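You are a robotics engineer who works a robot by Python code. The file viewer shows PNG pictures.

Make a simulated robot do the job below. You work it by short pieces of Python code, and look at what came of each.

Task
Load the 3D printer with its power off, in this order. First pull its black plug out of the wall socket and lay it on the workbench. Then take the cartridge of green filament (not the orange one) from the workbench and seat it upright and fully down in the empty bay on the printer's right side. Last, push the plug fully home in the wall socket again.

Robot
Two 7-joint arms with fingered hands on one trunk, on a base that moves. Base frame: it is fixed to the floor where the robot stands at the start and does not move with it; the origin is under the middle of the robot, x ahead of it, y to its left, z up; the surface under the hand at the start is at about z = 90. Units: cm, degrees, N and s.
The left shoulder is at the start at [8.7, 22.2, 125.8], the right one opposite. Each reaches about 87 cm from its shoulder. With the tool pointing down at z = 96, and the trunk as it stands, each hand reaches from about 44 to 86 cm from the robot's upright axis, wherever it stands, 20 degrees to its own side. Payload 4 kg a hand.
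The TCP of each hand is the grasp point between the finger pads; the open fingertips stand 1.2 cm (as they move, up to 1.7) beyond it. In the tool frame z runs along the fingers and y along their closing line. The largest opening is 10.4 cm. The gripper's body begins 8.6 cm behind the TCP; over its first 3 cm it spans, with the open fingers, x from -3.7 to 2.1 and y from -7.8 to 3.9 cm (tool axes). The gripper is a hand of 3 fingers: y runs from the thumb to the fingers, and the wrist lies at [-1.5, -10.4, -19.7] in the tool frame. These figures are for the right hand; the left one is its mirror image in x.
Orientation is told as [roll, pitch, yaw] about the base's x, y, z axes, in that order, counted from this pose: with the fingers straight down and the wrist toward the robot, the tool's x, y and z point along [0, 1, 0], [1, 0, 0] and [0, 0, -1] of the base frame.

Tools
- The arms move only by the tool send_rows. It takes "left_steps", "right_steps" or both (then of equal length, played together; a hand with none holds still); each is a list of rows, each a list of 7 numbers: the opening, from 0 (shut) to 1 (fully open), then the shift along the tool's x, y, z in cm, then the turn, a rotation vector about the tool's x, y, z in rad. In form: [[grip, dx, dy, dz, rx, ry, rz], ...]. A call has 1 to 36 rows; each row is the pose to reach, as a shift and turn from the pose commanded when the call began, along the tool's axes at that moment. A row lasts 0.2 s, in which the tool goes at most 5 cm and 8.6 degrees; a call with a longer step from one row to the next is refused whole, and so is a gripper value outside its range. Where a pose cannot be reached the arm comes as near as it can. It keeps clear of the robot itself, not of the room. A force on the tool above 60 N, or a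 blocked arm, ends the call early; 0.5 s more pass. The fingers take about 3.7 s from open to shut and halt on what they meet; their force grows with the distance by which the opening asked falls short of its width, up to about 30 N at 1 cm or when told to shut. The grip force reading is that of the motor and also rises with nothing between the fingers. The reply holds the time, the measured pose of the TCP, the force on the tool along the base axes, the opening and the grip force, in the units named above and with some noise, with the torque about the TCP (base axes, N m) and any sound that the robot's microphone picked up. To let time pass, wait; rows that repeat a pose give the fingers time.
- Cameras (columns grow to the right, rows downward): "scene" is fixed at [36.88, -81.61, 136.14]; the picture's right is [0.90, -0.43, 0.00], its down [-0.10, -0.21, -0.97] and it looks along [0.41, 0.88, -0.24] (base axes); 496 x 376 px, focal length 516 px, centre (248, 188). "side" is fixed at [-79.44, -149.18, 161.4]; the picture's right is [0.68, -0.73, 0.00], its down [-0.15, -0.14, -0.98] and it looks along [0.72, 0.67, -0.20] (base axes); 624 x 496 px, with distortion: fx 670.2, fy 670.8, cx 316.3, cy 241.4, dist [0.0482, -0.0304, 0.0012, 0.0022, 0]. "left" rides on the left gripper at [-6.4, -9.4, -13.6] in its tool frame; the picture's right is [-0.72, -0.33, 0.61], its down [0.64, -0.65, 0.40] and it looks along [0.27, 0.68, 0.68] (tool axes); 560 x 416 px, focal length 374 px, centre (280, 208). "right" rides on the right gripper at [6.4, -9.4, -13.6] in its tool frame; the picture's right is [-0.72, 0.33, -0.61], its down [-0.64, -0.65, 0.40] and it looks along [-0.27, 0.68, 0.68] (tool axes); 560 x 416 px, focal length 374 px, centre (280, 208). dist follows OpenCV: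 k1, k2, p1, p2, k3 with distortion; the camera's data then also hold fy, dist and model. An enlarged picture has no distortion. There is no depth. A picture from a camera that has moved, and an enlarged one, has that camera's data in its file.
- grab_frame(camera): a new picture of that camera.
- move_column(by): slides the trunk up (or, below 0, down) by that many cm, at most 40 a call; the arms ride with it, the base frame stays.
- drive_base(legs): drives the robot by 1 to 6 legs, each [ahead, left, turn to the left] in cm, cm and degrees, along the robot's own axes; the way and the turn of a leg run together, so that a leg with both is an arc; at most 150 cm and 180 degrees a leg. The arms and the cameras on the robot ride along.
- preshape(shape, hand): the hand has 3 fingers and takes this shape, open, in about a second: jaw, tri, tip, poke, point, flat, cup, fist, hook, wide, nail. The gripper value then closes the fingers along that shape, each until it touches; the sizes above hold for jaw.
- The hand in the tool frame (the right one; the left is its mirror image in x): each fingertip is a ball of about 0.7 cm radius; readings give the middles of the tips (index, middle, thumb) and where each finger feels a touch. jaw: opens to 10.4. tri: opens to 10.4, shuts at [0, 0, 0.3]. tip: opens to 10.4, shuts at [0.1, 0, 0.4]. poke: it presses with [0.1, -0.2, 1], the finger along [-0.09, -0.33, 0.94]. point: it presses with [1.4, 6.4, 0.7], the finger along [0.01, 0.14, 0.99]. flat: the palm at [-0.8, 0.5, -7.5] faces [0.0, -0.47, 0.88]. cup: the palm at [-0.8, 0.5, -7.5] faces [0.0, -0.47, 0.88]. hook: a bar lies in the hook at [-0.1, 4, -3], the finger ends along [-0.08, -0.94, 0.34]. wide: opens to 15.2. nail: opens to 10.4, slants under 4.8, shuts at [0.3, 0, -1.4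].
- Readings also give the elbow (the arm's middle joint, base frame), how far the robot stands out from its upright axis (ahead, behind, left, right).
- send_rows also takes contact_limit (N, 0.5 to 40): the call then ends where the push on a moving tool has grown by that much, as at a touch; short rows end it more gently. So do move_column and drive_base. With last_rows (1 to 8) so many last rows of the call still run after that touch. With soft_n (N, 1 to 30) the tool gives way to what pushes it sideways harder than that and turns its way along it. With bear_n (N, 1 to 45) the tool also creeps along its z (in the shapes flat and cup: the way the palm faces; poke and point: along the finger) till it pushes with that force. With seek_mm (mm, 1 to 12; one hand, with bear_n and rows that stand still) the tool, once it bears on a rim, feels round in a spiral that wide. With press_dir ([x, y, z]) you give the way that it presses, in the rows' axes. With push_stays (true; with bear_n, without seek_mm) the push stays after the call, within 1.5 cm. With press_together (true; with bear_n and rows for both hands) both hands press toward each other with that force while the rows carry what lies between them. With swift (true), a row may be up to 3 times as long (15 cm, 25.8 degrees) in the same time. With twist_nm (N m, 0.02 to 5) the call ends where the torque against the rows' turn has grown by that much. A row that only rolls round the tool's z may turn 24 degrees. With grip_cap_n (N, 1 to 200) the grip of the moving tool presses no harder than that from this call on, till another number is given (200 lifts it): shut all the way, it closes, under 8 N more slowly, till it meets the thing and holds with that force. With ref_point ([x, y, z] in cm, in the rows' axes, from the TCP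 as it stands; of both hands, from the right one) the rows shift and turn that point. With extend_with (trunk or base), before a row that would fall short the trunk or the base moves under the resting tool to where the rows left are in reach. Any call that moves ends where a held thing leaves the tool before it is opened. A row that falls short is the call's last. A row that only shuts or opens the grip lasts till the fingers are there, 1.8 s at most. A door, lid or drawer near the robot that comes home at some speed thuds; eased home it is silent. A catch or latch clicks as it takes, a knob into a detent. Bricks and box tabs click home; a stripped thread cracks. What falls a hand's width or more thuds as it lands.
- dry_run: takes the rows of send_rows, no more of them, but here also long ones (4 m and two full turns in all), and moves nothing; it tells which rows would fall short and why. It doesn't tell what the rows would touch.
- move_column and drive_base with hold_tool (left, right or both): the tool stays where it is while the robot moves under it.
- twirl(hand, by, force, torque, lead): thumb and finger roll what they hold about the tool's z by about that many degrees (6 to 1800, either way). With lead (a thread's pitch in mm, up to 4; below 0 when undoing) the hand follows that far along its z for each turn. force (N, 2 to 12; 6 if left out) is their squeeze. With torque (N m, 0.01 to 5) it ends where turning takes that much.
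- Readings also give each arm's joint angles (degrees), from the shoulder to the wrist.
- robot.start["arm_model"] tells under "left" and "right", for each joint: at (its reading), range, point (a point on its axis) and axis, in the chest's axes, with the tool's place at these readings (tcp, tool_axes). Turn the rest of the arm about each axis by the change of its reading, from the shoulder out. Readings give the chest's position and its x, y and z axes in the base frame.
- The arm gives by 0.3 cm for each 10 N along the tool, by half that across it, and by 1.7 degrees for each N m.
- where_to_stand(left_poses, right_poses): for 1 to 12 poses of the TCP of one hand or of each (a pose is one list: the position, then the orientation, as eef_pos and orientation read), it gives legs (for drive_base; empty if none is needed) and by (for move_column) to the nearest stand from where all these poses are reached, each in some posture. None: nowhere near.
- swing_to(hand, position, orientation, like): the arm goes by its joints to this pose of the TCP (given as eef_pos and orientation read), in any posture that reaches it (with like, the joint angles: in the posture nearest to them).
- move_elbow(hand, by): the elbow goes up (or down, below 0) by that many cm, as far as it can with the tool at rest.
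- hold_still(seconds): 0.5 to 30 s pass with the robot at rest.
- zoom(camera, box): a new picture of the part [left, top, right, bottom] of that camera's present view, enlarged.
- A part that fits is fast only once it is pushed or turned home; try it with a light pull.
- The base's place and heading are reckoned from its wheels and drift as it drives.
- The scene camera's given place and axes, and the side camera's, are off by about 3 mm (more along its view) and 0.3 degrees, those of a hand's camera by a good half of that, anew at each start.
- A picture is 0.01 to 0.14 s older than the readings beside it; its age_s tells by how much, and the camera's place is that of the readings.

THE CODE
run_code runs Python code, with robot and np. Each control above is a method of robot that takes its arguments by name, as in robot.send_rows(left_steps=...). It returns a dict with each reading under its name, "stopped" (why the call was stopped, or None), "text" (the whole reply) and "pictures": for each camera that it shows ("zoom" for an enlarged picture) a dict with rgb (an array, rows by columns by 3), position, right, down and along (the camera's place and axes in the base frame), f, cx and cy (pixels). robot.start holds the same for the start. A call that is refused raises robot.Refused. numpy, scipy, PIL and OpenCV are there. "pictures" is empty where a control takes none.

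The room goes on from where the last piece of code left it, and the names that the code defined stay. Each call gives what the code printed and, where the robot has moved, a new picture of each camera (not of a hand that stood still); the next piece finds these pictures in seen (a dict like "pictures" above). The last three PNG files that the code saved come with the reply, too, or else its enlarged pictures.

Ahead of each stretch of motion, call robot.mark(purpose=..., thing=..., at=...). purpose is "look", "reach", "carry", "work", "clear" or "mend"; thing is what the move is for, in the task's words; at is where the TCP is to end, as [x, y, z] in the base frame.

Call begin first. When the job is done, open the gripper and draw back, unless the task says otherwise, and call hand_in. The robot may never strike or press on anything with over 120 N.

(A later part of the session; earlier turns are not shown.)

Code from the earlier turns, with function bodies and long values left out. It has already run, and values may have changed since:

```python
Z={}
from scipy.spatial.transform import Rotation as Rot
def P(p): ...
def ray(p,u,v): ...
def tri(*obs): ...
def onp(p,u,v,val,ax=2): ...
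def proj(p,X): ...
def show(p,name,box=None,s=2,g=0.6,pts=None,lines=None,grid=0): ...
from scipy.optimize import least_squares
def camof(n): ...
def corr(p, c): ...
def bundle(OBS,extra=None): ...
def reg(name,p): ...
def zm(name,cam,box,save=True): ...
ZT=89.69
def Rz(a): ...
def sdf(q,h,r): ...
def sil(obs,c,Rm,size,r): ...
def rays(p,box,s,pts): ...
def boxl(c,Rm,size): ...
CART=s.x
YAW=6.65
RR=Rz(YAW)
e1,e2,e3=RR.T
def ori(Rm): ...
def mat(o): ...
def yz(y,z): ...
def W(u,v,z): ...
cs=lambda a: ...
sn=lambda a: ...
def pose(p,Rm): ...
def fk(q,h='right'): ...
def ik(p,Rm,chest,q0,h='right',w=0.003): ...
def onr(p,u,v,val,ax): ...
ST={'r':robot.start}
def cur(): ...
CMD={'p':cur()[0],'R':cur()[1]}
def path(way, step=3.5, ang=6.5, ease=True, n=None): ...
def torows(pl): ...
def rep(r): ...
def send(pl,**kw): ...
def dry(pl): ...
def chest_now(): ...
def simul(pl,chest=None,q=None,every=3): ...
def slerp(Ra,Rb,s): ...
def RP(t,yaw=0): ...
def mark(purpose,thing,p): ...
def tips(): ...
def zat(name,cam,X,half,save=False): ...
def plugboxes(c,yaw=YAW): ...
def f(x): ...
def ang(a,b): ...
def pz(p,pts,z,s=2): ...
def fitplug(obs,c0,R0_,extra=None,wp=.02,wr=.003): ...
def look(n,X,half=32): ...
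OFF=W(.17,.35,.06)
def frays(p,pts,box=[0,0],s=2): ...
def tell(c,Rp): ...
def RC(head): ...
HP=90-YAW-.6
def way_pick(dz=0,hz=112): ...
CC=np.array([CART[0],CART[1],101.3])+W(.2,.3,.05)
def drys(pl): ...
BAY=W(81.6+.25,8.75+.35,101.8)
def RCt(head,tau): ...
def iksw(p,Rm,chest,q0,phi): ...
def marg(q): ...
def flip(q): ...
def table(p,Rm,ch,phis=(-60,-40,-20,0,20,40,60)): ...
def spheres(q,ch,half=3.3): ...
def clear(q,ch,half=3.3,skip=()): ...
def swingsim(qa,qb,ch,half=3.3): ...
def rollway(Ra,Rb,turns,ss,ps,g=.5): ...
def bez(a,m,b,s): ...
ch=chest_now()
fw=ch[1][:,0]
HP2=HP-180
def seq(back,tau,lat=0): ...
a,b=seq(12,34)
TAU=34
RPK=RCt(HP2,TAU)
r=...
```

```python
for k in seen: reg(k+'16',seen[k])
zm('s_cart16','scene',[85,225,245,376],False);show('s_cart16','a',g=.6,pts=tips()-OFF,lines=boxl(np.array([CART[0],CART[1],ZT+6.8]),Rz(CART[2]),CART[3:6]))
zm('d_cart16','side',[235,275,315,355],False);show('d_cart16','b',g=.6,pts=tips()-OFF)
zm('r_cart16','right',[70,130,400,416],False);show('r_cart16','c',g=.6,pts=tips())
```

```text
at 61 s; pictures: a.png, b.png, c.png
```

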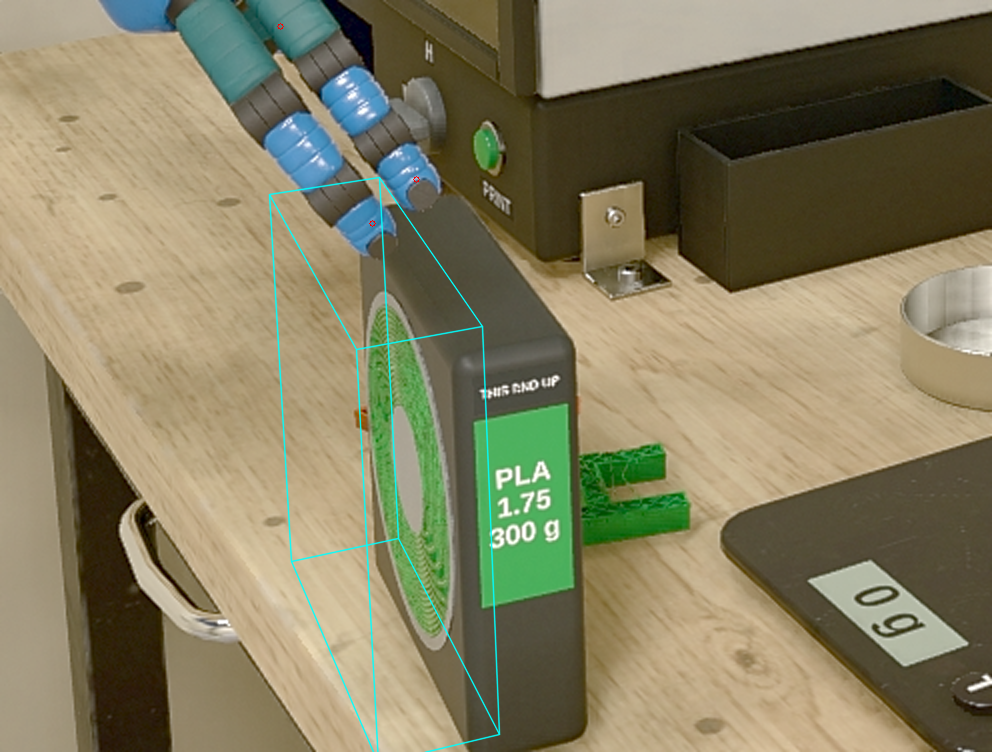

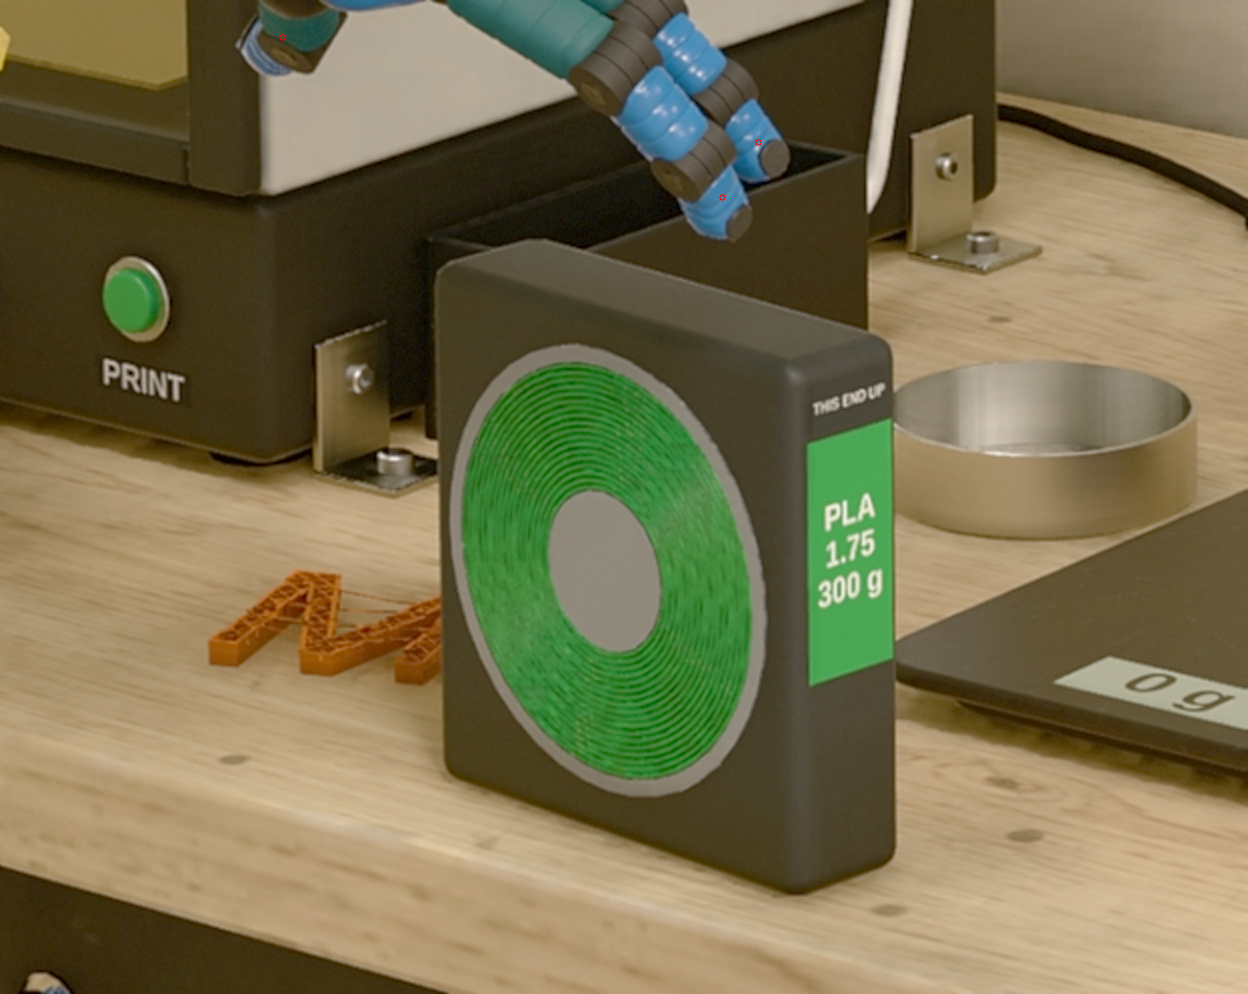

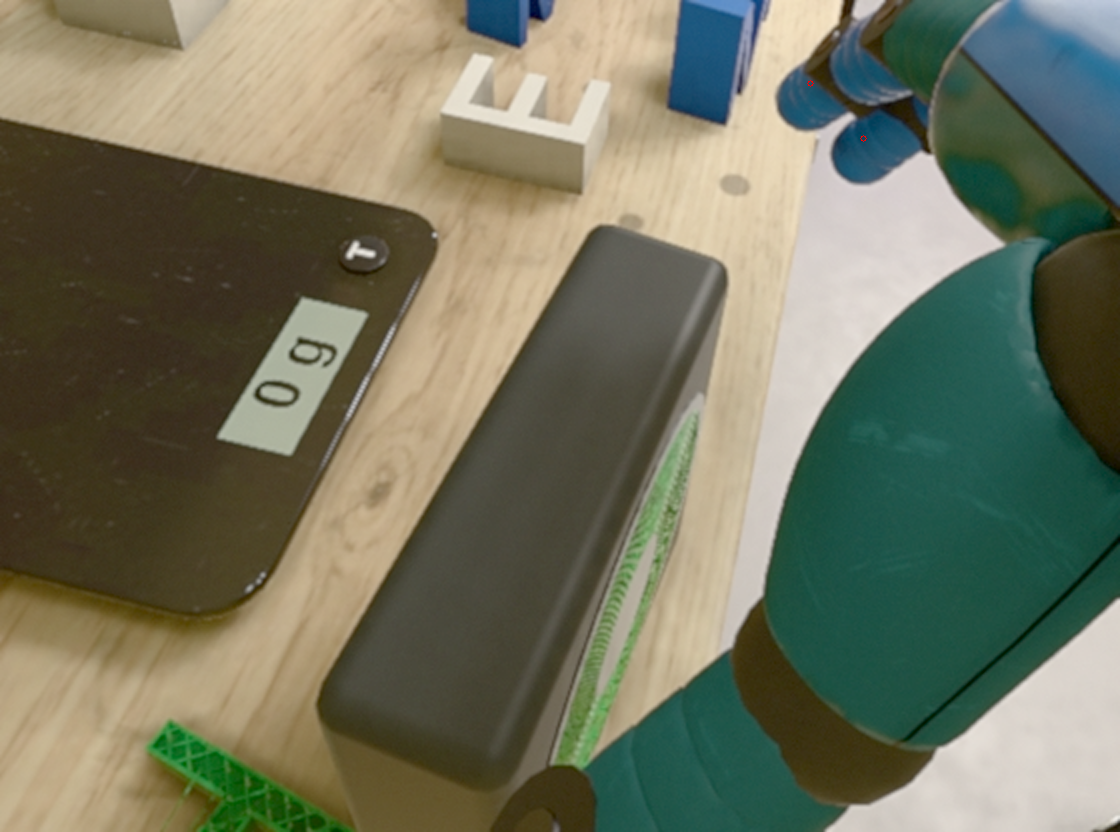

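```python
of=rays('s_cart16',[0,0],2,[(450,199),(500,250),(550,312),(575,360),(585,650),(582,738),(540,748),(420,658),(385,585),(366,360)])
of+=rays('d_cart16',[0,0],2,[(480,252),(540,240),(650,271),(800,313),(880,337),(895,750),(890,863),(850,878),(800,893),(700,861),(500,795),(446,765),(442,640)])
oh=rays('r_cart16',[0,0],2,[(350,645),(420,520),(500,382),(575,254),(605,225),(660,240),(715,259),(722,310),(712,370),(318,710),(340,780)])
DP=np.array([[65.97,-11.1,91.54],[68.34,-10.79,91.54],[69.05,-16.78,91.58],[66.66,-17.08,91.55]])
dr=rays('r_cart16',[0,0],2,[(293,455),(217,438),(301,296),(368,311)])
def f(x):
    c=np.array([x[0],x[1],ZT+x[5]/2]);o_=x[7:10]
    r_=[sil(of,c,Rz(x[2]),x[3:6],x[6]),sil(oh,c+o_,Rz(x[2]+x[10]),x[3:6],x[6]),[(o_[2]-.06)*.2,x[10]*.03]]
    for X,(o,d) in zip(DP,dr):
        Y=c+o_+Rz(x[10])@(X-c)-o;r_.append((Y-d*(Y@d))*.5)
    return np.concatenate(r_)
s=least_squares(f,[56.2,-6,0,3.7,13,13.6,.6,0,.3,0,0]);print(s.x,s.fun);C2=s.x
print('offset room',C2[7:10]@RR)
```

```text
[  55.7    -7.6    -0.02    3.44   12.32   13.31 -179.38   -0.21    0.39
    0.51    0.17] [-0.07 -0.08 -0.06  0.01  0.03 -0.   -0.02  0.06  0.01  0.05  0.09  0.04
  0.03  0.03  0.    0.09 -0.01 -0.03 -0.08 -0.16 -0.11 -0.05 -0.02  0.02
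  0.04  0.04  0.02 -0.01  0.03  0.01  0.01  0.05 -0.04 -0.04  0.09  0.
  0.04  0.02  0.01  0.01  0.01  0.   -0.03 -0.02 -0.01 -0.02 -0.   -0.01]
offset room [-0.16  0.41  0.51]
at 61 s; pictures: none, as the robot has not moved
```

```python
x0=np.array([55.8,-7.5,0,3.7,13,13.6,.6,0,.3,0,0]);d=np.array([2,2,8,.4,.5,.5,.2,1.5,1.5,1,2])
s=least_squares(f,x0,bounds=(x0-d,x0+d));print(s.x,s.fun);C2=s.x
print('offset room',C2[7:10]@RR)
CO=np.array([C2[0],C2[1],ZT+C2[5]/2])+C2[7:10];RO=Rz(C2[2]+C2[10]);CS=C2[3:6]
print(CO,CO@RR)
show('r_cart16','c',g=.6,pts=tips(),lines=boxl(CO,RO,CS))
```

```text
[55.63 -7.81  0.21  3.71 12.95 13.55  0.71 -0.    0.33  0.16 -0.29] [-0.11 -0.02 -0.   -0.04 -0.01  0.1  -0.04  0.08 -0.   -0.06  0.07  0.04
  0.02  0.01  0.01 -0.    0.06 -0.03 -0.08 -0.06 -0.01  0.    0.02 -0.03
  0.01  0.02  0.01 -0.   -0.02 -0.01 -0.01  0.04  0.    0.01  0.02 -0.01
  0.05  0.03  0.01  0.    0.   -0.   -0.05 -0.   -0.03 -0.03  0.02 -0.03]
offset room [0.04 0.32 0.16]
[55.63 -7.48 96.63] [ 54.38 -13.87  96.63]
at 61 s; pictures: c.png
```

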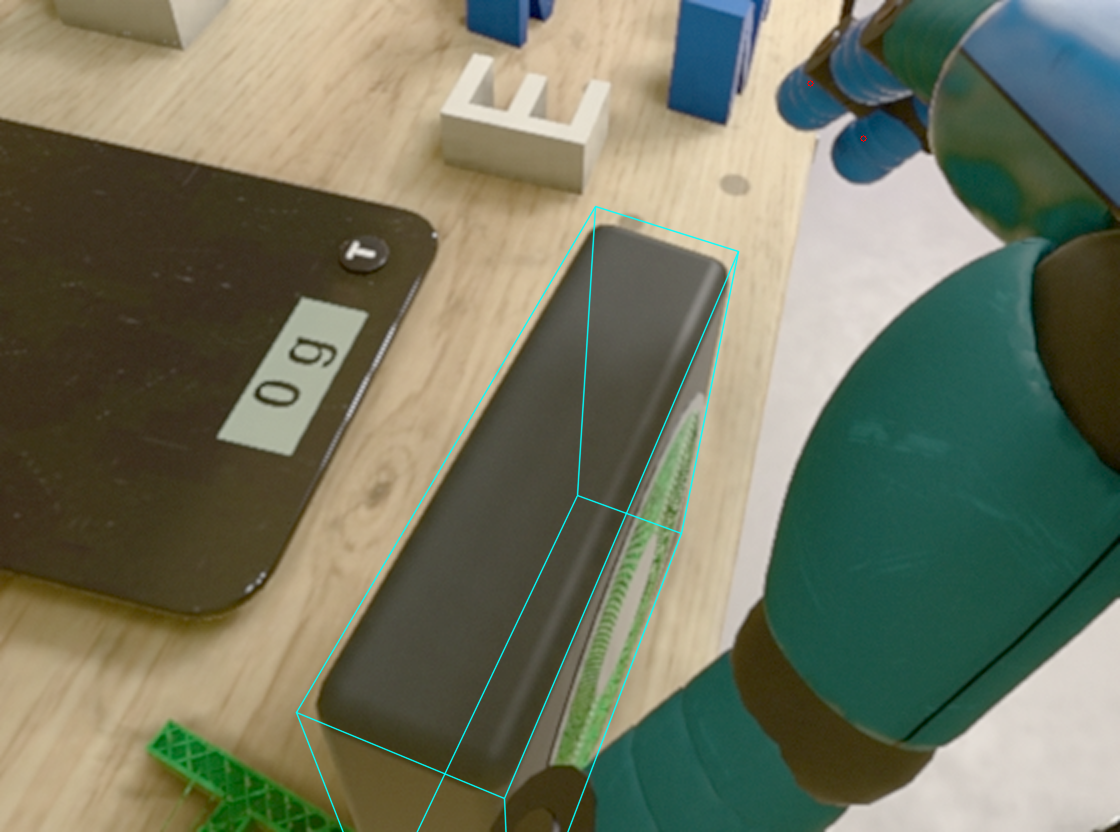

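```python
OFF=C2[7:10].copy();p,Rm=cur()
def ontool(pn,u,v,x):
    o,d=(rays(pn,[0,0],2,[(u,v)]) if pn[0]=='r' else frays(pn,[(u,v)]))[0];o=(o-p)@Rm;d=d@Rm;return o+d*(x-o[0])/d[0]
for n,a,b in[('iDIP',(382,135),(725,95)),('mDIP',(335,192),(690,162)),('mPIP',(268,105),(610,72)),('mtip',(370,228),(720,208)),('itip',(415,185),(760,153))]:
    print(n,(tri(('s_cart16',a[0]/2,a[1]/2),('d_cart16',b[0]/2,b[1]/2))[0]+OFF-p)@Rm)
print('thumb IP',ontool('r_cart16',540,830,.7),ontool('d_cart16',286,54,-.8),'MP',ontool('r_cart16',835,700,0))
zm('d_hand16','side',[215,235,305,305],False);show('d_hand16','a',g=.7,pts=[p-OFF+Rm@np.array([0,y,z]) for y in(-8,-7,-6,-5) for z in(-1.5,-3.5,-5.5,-7.5)])
```

```text
iDIP [ 0.59  7.94 -3.1 ]
mDIP [-1.35  8.28 -2.85]
mPIP [-1.28  7.18 -5.62]
mtip [-1.3   8.29 -1.28]
itip [ 0.4   8.27 -1.42]
thumb IP [ 0.7  -6.51 -2.93] [-0.8  -7.05 -2.1 ] MP [ 0.   -5.11 -5.96]
at 61 s; pictures: a.png
```

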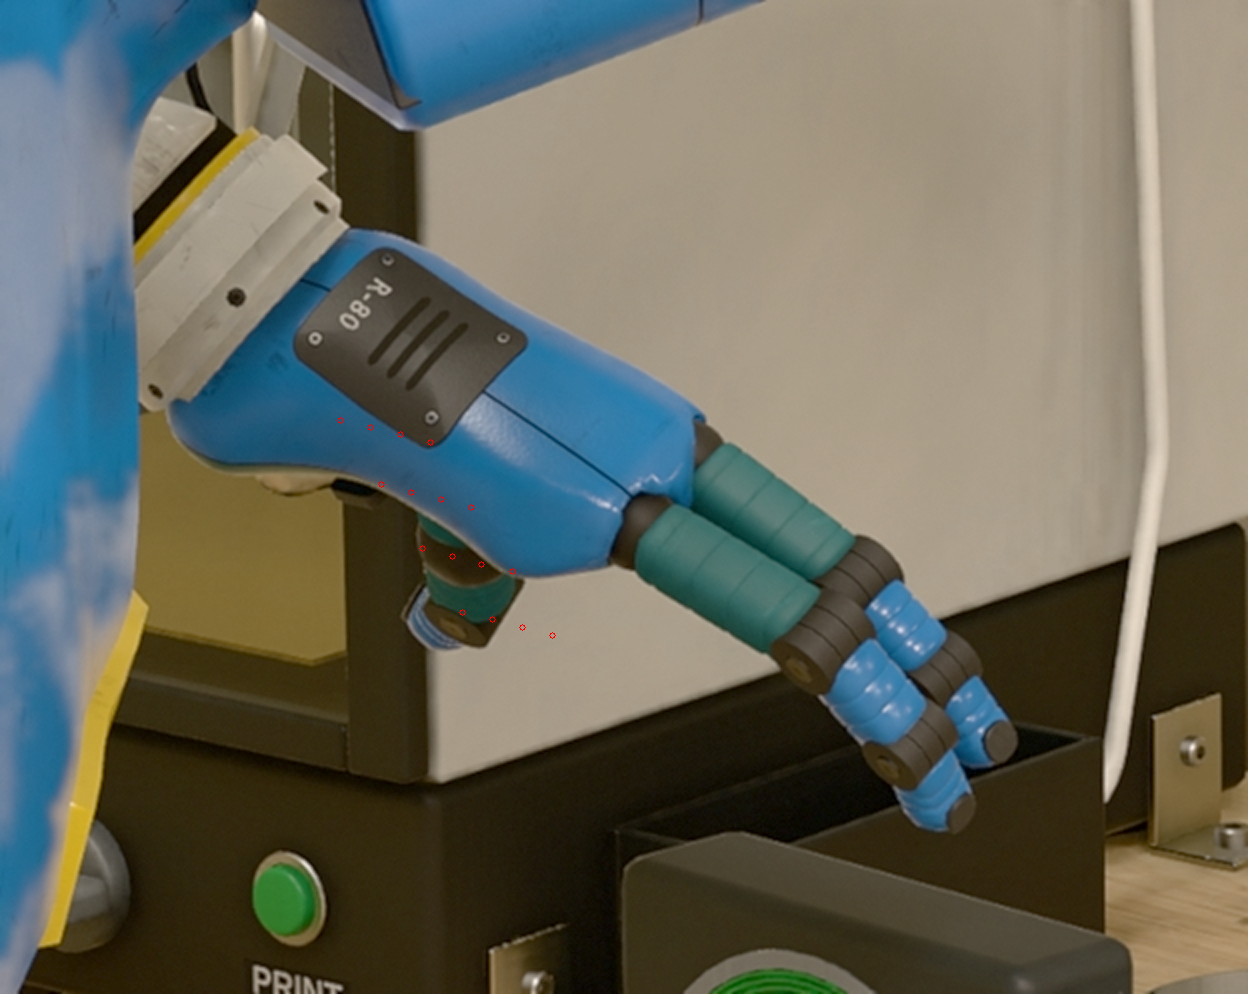

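```python
pc=Z['right16'];p,Rm=cur();CAMP=(pc['position']-p)@Rm;CAMR=Rm.T@np.stack([pc['right'],pc['down'],pc['along']],1)
def intool(pn,u,v,x,s=2):
    q=Z[pn];u=(u+.5)/s-.5;v=(v+.5)/s-.5;d=CAMR@np.array([(u-q['cx'])/q['f'],(v-q['cy'])/q['f'],1]);return CAMP+d*(x-CAMP[0])/d[0]
for x in(.7,.85):
    print(x,'2.7',intool('r_p6',472,613,x),'6.5',intool('r_p3',775,695,x),'10.4',intool('right0',222,378,x,1),'wide',intool('r_cart16',535,835,x))
print('bracket foot',onp('s_bay',28,265,ZT+.15)@RR,onp('s_bay',76,254,ZT+.15)@RR,onp('s_bay',414,174,ZT+.15)@RR)
zat('d_th16','side',tips()[2],42);u,v=proj('d_th16',tips()[2]-OFF).astype(int)
show('d_th16','a',box=[u-50,v-70,u+70,v+40],s=8,g=.7,pts=[tips()[2]-OFF,p-OFF+Rm@np.array([-.8,-6.6,-3])])
show('right0','b',box=[170,320,300,416],s=7,g=.6,grid=10)
zm('r_th16','right',[190,320,330,416],False);show('r_th16','c',g=.6)
```

```text
0.7 2.7 [ 0.7  -3.26 -1.45] 6.5 [ 0.7  -4.71 -1.62] 10.4 [ 0.7  -5.26 -1.55] wide [ 0.7  -6.55 -2.87]
0.85 2.7 [ 0.85 -3.43 -1.77] 6.5 [ 0.85 -4.84 -1.94] 10.4 [ 0.85 -5.37 -1.87] wide [ 0.85 -6.63 -3.15]
bracket foot [69.81 11.13 89.84] [72.83 11.1  89.84] [96.91 11.2  89.84]
at 61 s; pictures: a.png, b.png, c.png
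```

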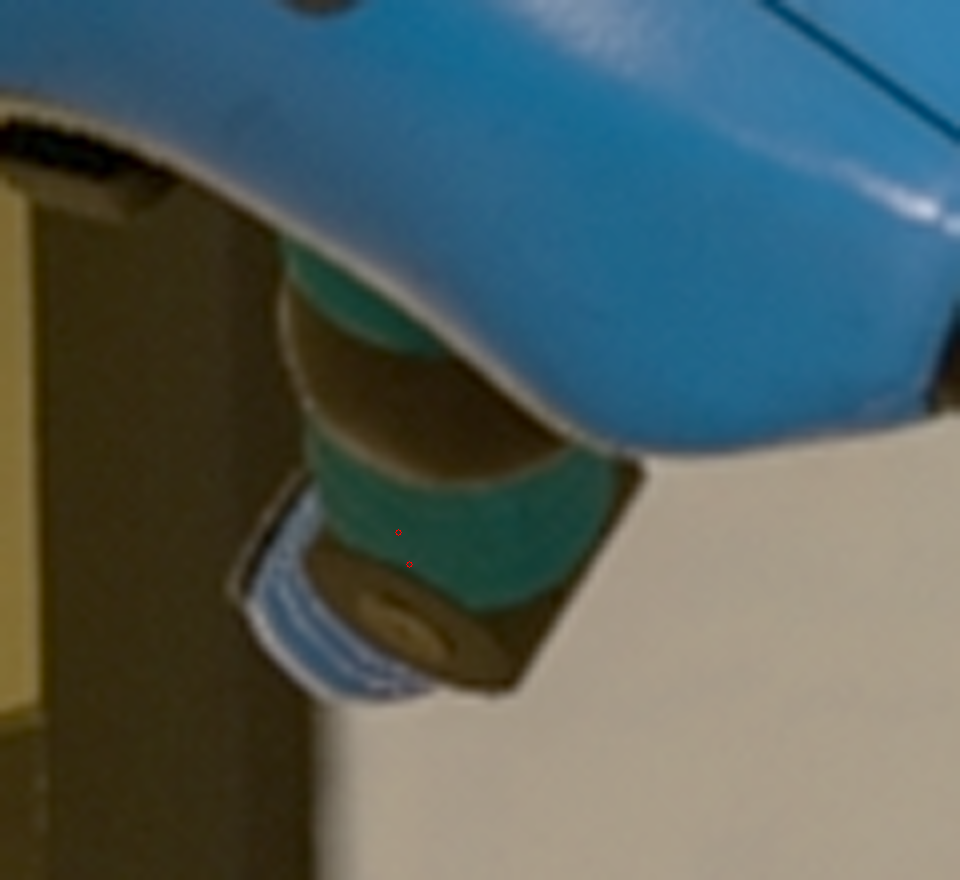

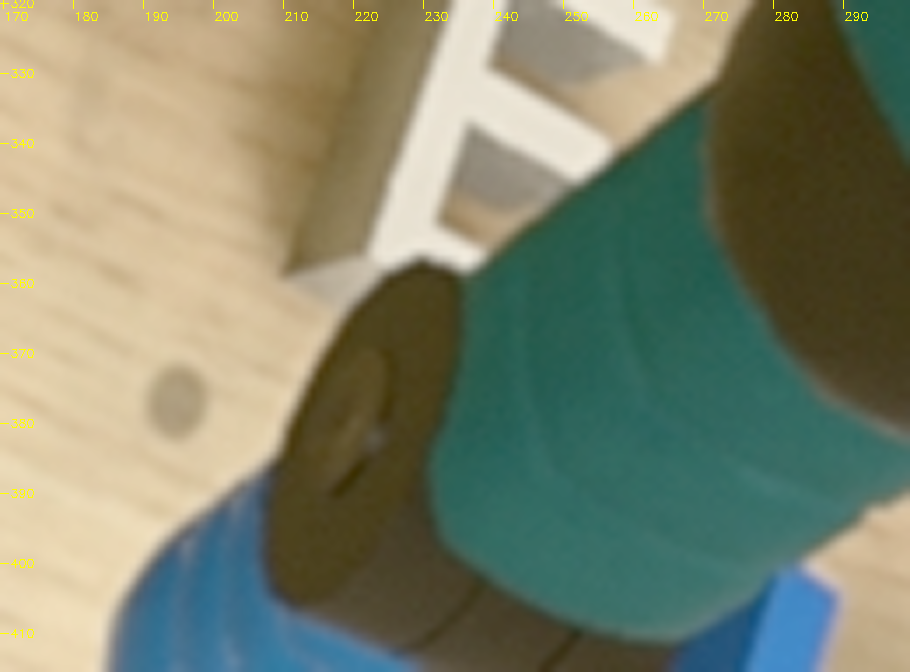

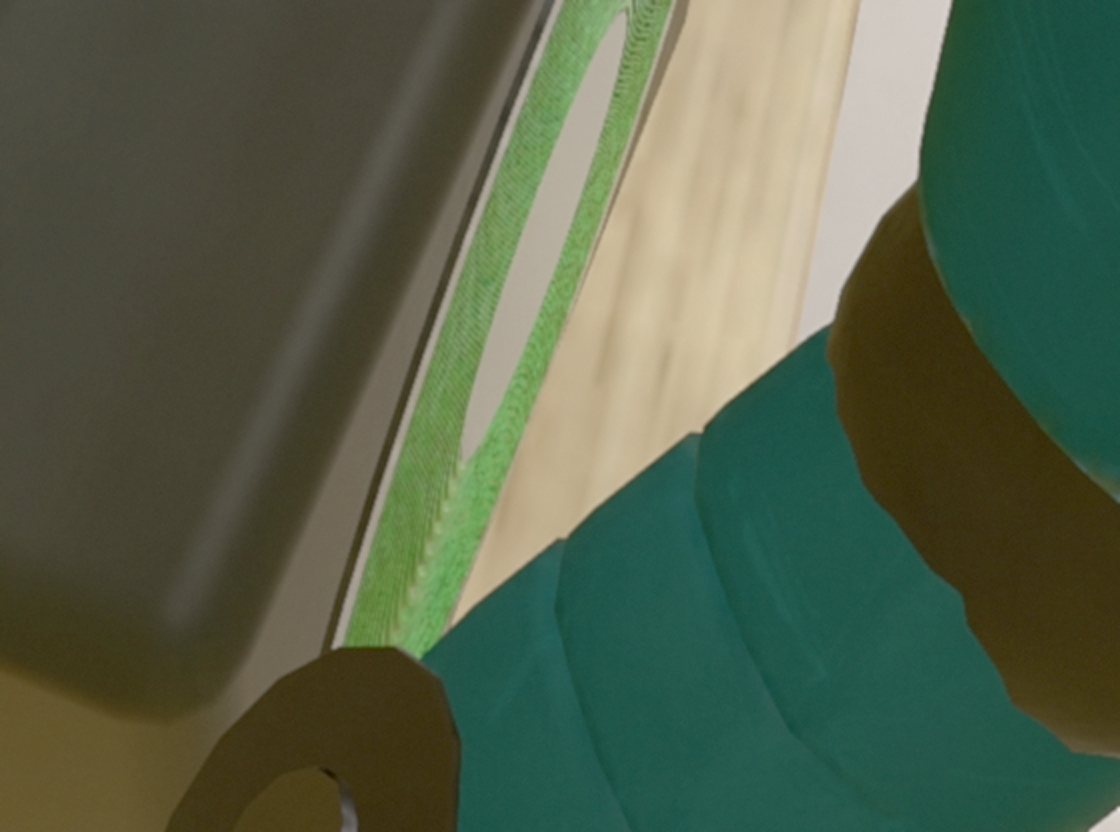

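```python
RPK=RCt(-90-YAW+C2[2]+C2[10],TAU)@Rot.from_euler('x',4.5,degrees=True).as_matrix()
M=np.array([0,.75,-.75]);PK=CO+RO@np.array([.35,0,CS[2]/2-1.05])-RPK@M
print(PK,(PK+np.array(ST['r']['right_fingertips'])@RPK.T-CO)@RO)
pl=path([(PK+RO@np.array([-.7,-.5,2.2]),RPK,1),(PK+RO@np.array([0,-.35,.3]),RPK,1),(PK,RPK,1)],step=1.3);print(drys(pl))
mark('reach','cartridge of green filament',PK);r=send(pl,contact_limit=4)
def lookc(n,c,Rc,lines=True):
    L=lambda o:boxl(c-o,Rc,CS) if lines else None
    zat('s_k%s'%n,'scene',c+2*e3,70);show('s_k%s'%n,'a',g=.6,lines=L(OFF))
    zat('d_k%s'%n,'side',c+2*e3,42);show('d_k%s'%n,'b',g=.6,lines=L(OFF))
    zm('r_k%s'%n,'right',[100,120,420,416],False);show('r_k%s'%n,'c',g=.6,lines=L(0))
    print('tips in cartridge',(tips()-c)@Rc)
lookc(17,CO,RO)
```

```text
[ 56.36  -6.68 101.78] [[ 0.79 -7.43  6.13]
 [-0.52 -7.55  5.07]
 [-0.49  8.88  6.94]]
every row is in reach
t 64.4 stopped None | room [ 55.38 -13.1  101.91] cmd [ 55.21 -13.16 101.78] rot err [-0.44 -0.09 -0.15] F room [-0.54 -0.34  0.2 ]
right_eef_pos: [56.52, -6.6, 101.91]
right_orientation: [34.2, 3.3, -87.7]
right_ft_force: [-0.5, -0.4, 0.2]
right_wrist_torque: [-0.03, 0.0, 0.03]
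right_width: 15.14
right_gripper_force: 0.0
right_shape: wide
right_fingertips: [[0.59, 8.15, -1.42], [-1.09, 8.28, -1.29], [-0.02, -8.22, -1.53]]
right_touch: [[0.66, 7.45, -2.15], -, -]
right_joint angles: [89.7, 47.4, -122.1, 132.2, -103.1, 94.0, 69.2]
right_elbow: [63.7, -10.4, 139.45]
right joints allow a turn about the tool's z of: [120.0, -80.0]
trunk travel left (down, up): [-76.5, 17.5]
robot x, y, heading: [11.48, -11.4, 44.1]
chest position: [11.84, -10.89, 134.98]
stops so far: 1
tips in cartridge [[ 0.92 -7.35  6.32]
 [-0.39 -7.47  5.26]
 [-0.32  8.97  7.01]]
at 64 s; pictures: scene, right, side, a.png, b.png, c.png
```

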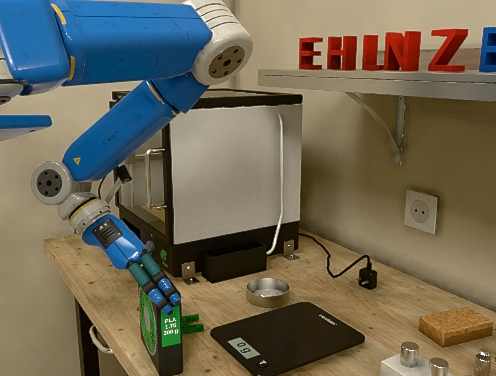

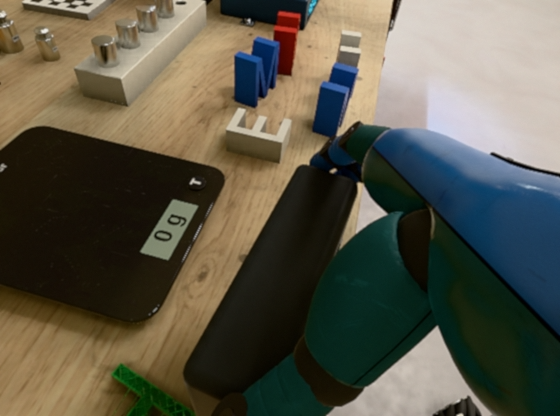

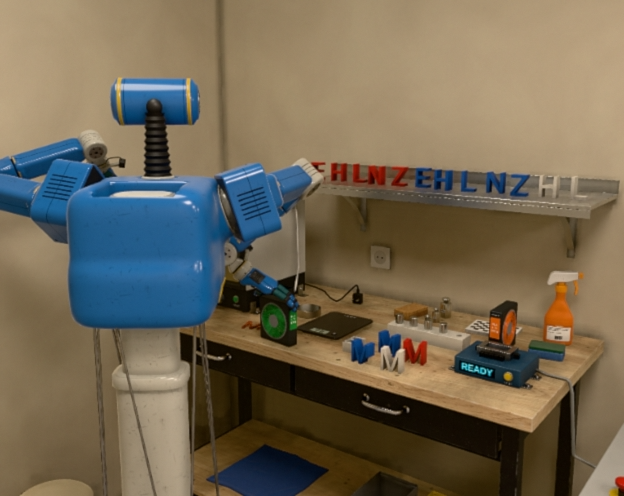

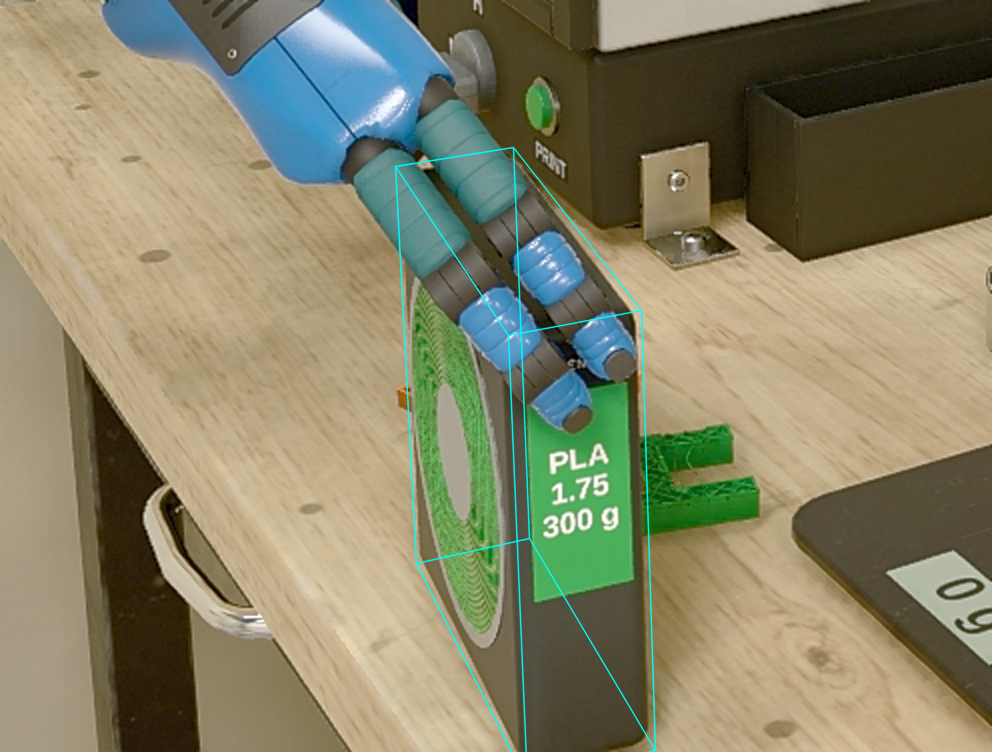

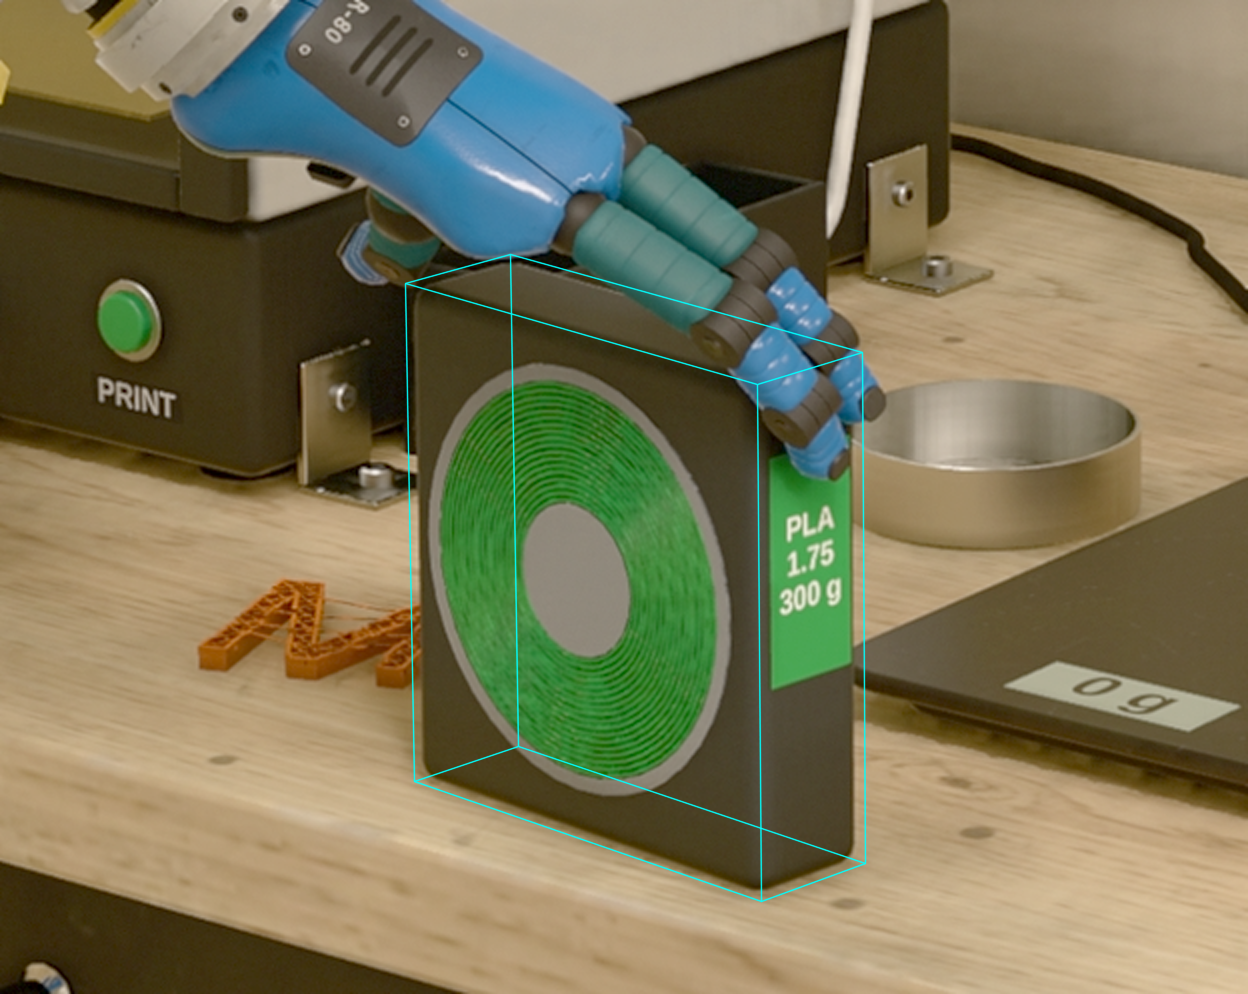

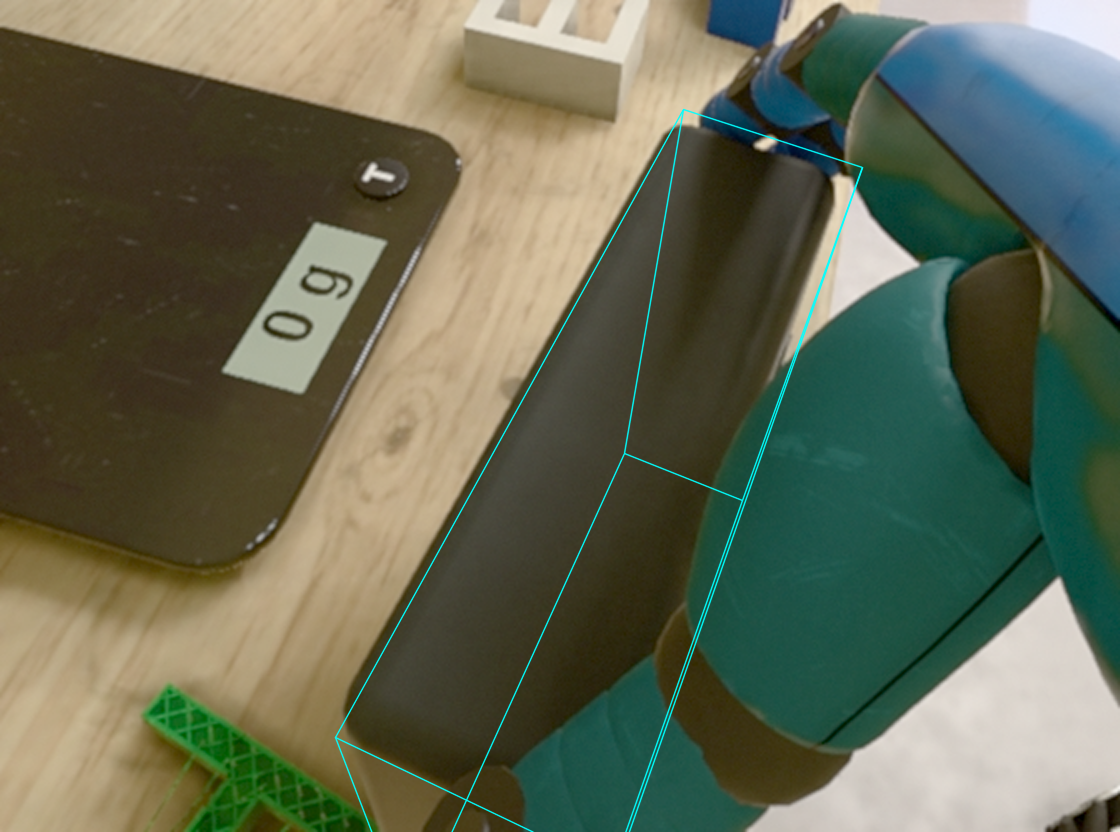

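```python
mark('reach','cartridge of green filament',PK)
r=send([(PK,RPK,0)]*3,grip_cap_n=22)
lookc(18,CO,RO)
p,Rm=cur();print('touch',[((p+Rm@np.array(t)-CO)@RO if isinstance(t,list) else t) for t in r['right_touch']])
```

```text
t 66.2 stopped None | room [ 55.16 -13.14 102.05] cmd [ 55.21 -13.16 101.78] rot err [-0.05 -0.21 -0.25] F room [ 0.84 -2.31  5.7 ]
right_eef_pos: [56.31, -6.66, 102.05]
right_orientation: [34.3, 3.7, -87.8]
right_ft_force: [1.1, -2.2, 5.7]
right_mean force: [-0.05, -1.39, 3.05]
right_wrist_torque: [0.1, 0.07, -0.12]
right_width: 13.84
right_gripper_force: 22.0
right_shape: wide
right_fingertips: [[0.6, 7.51, -0.95], [-1.12, 7.56, -0.72], [0.23, -7.0, -0.52]]
right_touch: [[0.61, 6.97, -1.54], [-1.08, 6.9, -0.69], [-0.2, -6.07, -1.3]]
right_joint angles: [89.9, 47.8, -122.0, 132.6, -103.1, 94.0, 69.2]
right_elbow: [63.98, -10.51, 139.67]
right joints allow a turn about the tool's z of: [120.0, -80.0]
trunk travel left (down, up): [-76.5, 17.5]
robot x, y, heading: [11.48, -11.4, 44.1]
chest position: [11.8, -10.91, 134.87]
stops so far: 1
tips in cartridge [[ 0.94 -6.74  6.06]
 [-0.35 -6.77  4.9 ]
 [ 0.3   7.76  6.43]]
touch [array([ 0.6 , -6.25,  6.58]), array([-0.32, -6.11,  4.94]), array([-0.45,  6.78,  6.77])]
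at 66 s; pictures: scene, right, side, a.png, b.png, c.png
```

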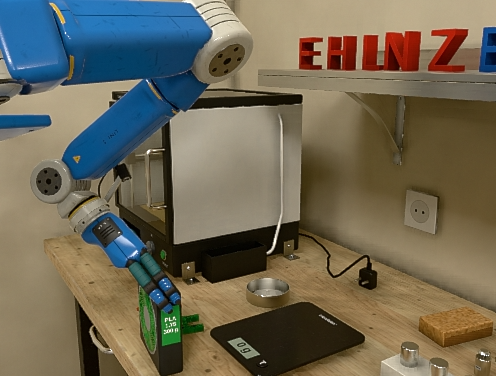

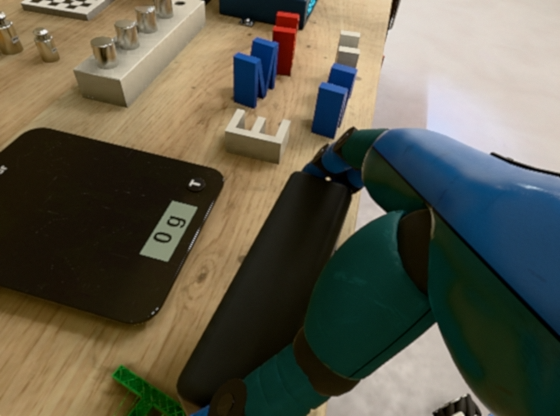

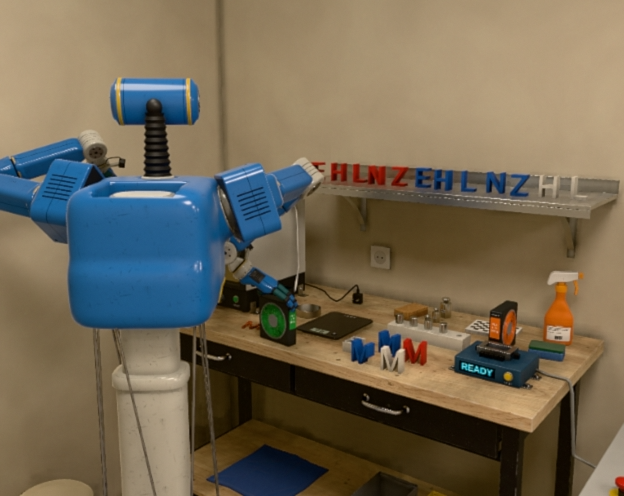

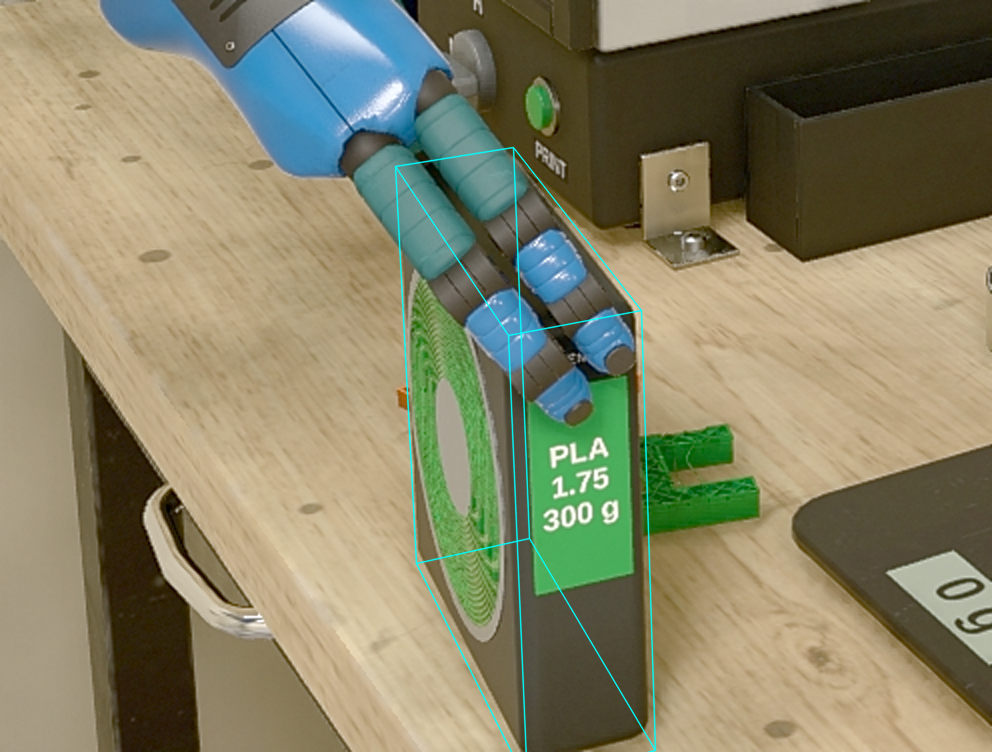

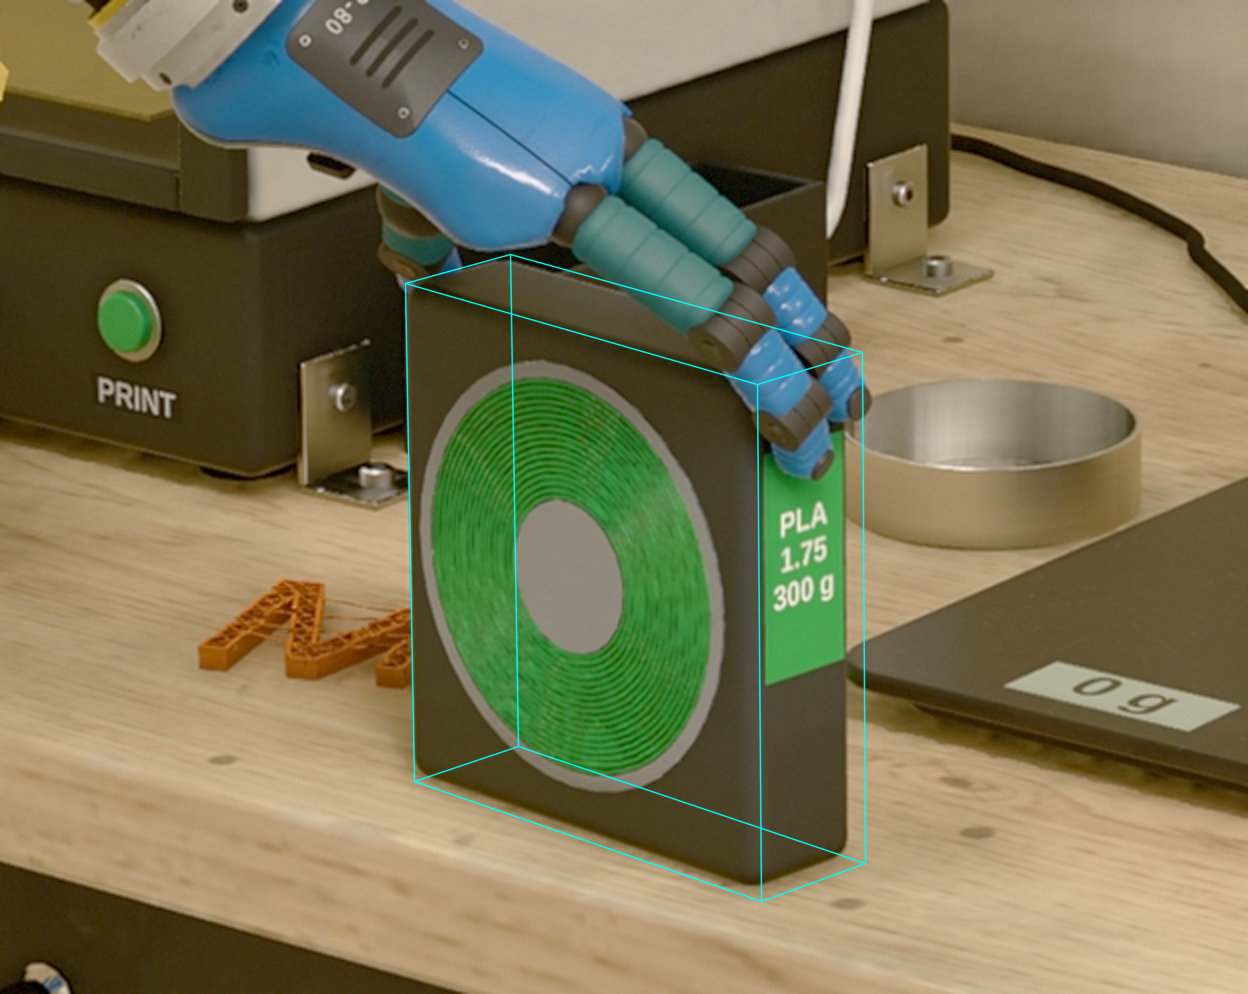

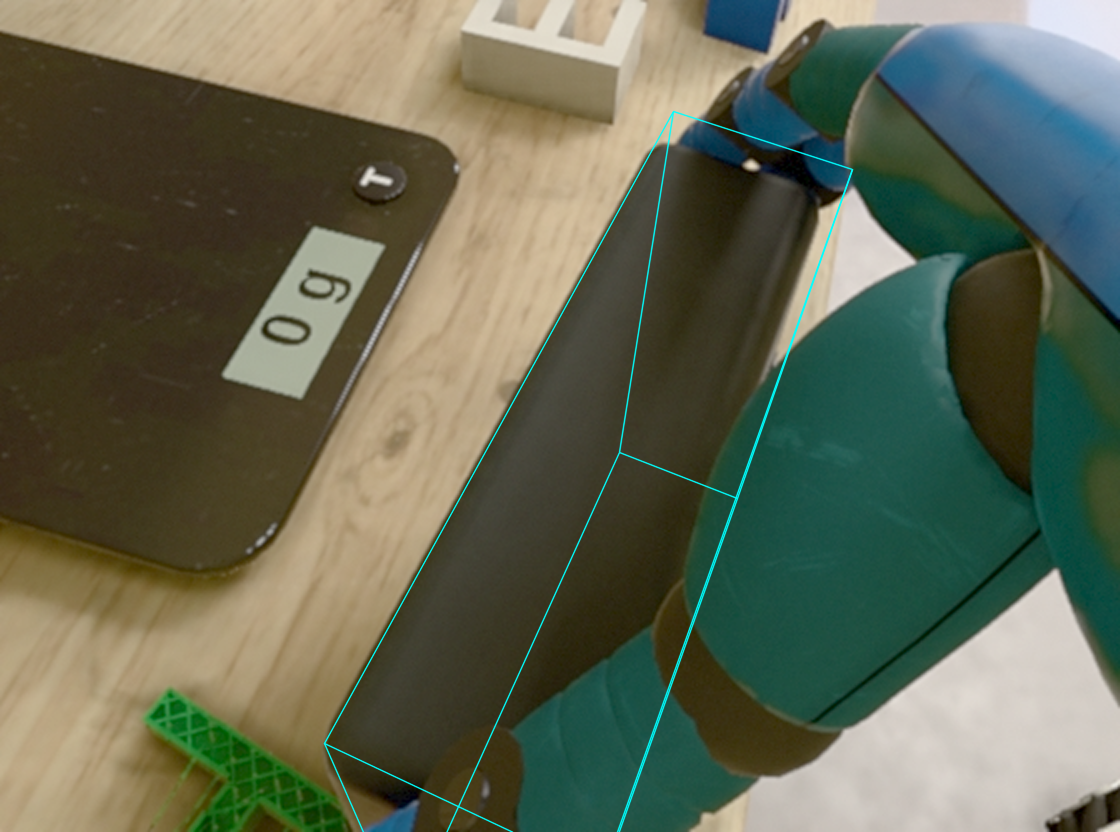

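```python
print('IP',intool('r_k18',465,790,.75))
mark('carry','cartridge of green filament',PK+1.8*e3)
r=send([(PK+e3*d,RPK,0) for d in(.2,.5,.9,1.4,1.8)])
CO2=CO+np.array([0,.4,1.4]);lookc(19,CO2,RO)
```

```text
IP [ 0.75 -6.1  -2.56]
t 67.6 stopped None | room [ 55.33 -13.14 103.59] cmd [ 55.21 -13.16 103.58] rot err [ 0.16 -0.13 -0.15] F room [ 0.47 -0.26 -1.1 ]
right_eef_pos: [56.48, -6.64, 103.59]
right_orientation: [34.2, 3.9, -87.7]
right_ft_force: [0.5, -0.2, -1.1]
right_wrist_torque: [0.17, -0.03, 0.0]
right_width: 12.76
right_gripper_force: 22.7
right_shape: wide
right_fingertips: [[0.64, 6.54, -0.39], [-1.15, 6.8, -0.3], [0.17, -6.24, -0.1]]
right_touch: [[0.5, 6.11, -0.43], [-1.03, 6.25, -0.26], [-0.3, -6.66, 0.51]]
right_joint angles: [91.9, 49.3, -121.1, 134.5, -101.7, 94.7, 68.7]
right_elbow: [63.97, -11.16, 141.03]
right joints allow a turn about the tool's z of: [110.0, -80.0]
trunk travel left (down, up): [-76.5, 17.5]
robot x, y, heading: [11.48, -11.4, 44.1]
chest position: [11.89, -11.05, 134.94]
stops so far: 1
tips in cartridge [[ 1.44 -6.11  5.8 ]
 [ 0.02 -6.36  4.7 ]
 [ 0.68  6.65  6.16]]
at 68 s; pictures: scene, right, side, a.png, b.png, c.png
```

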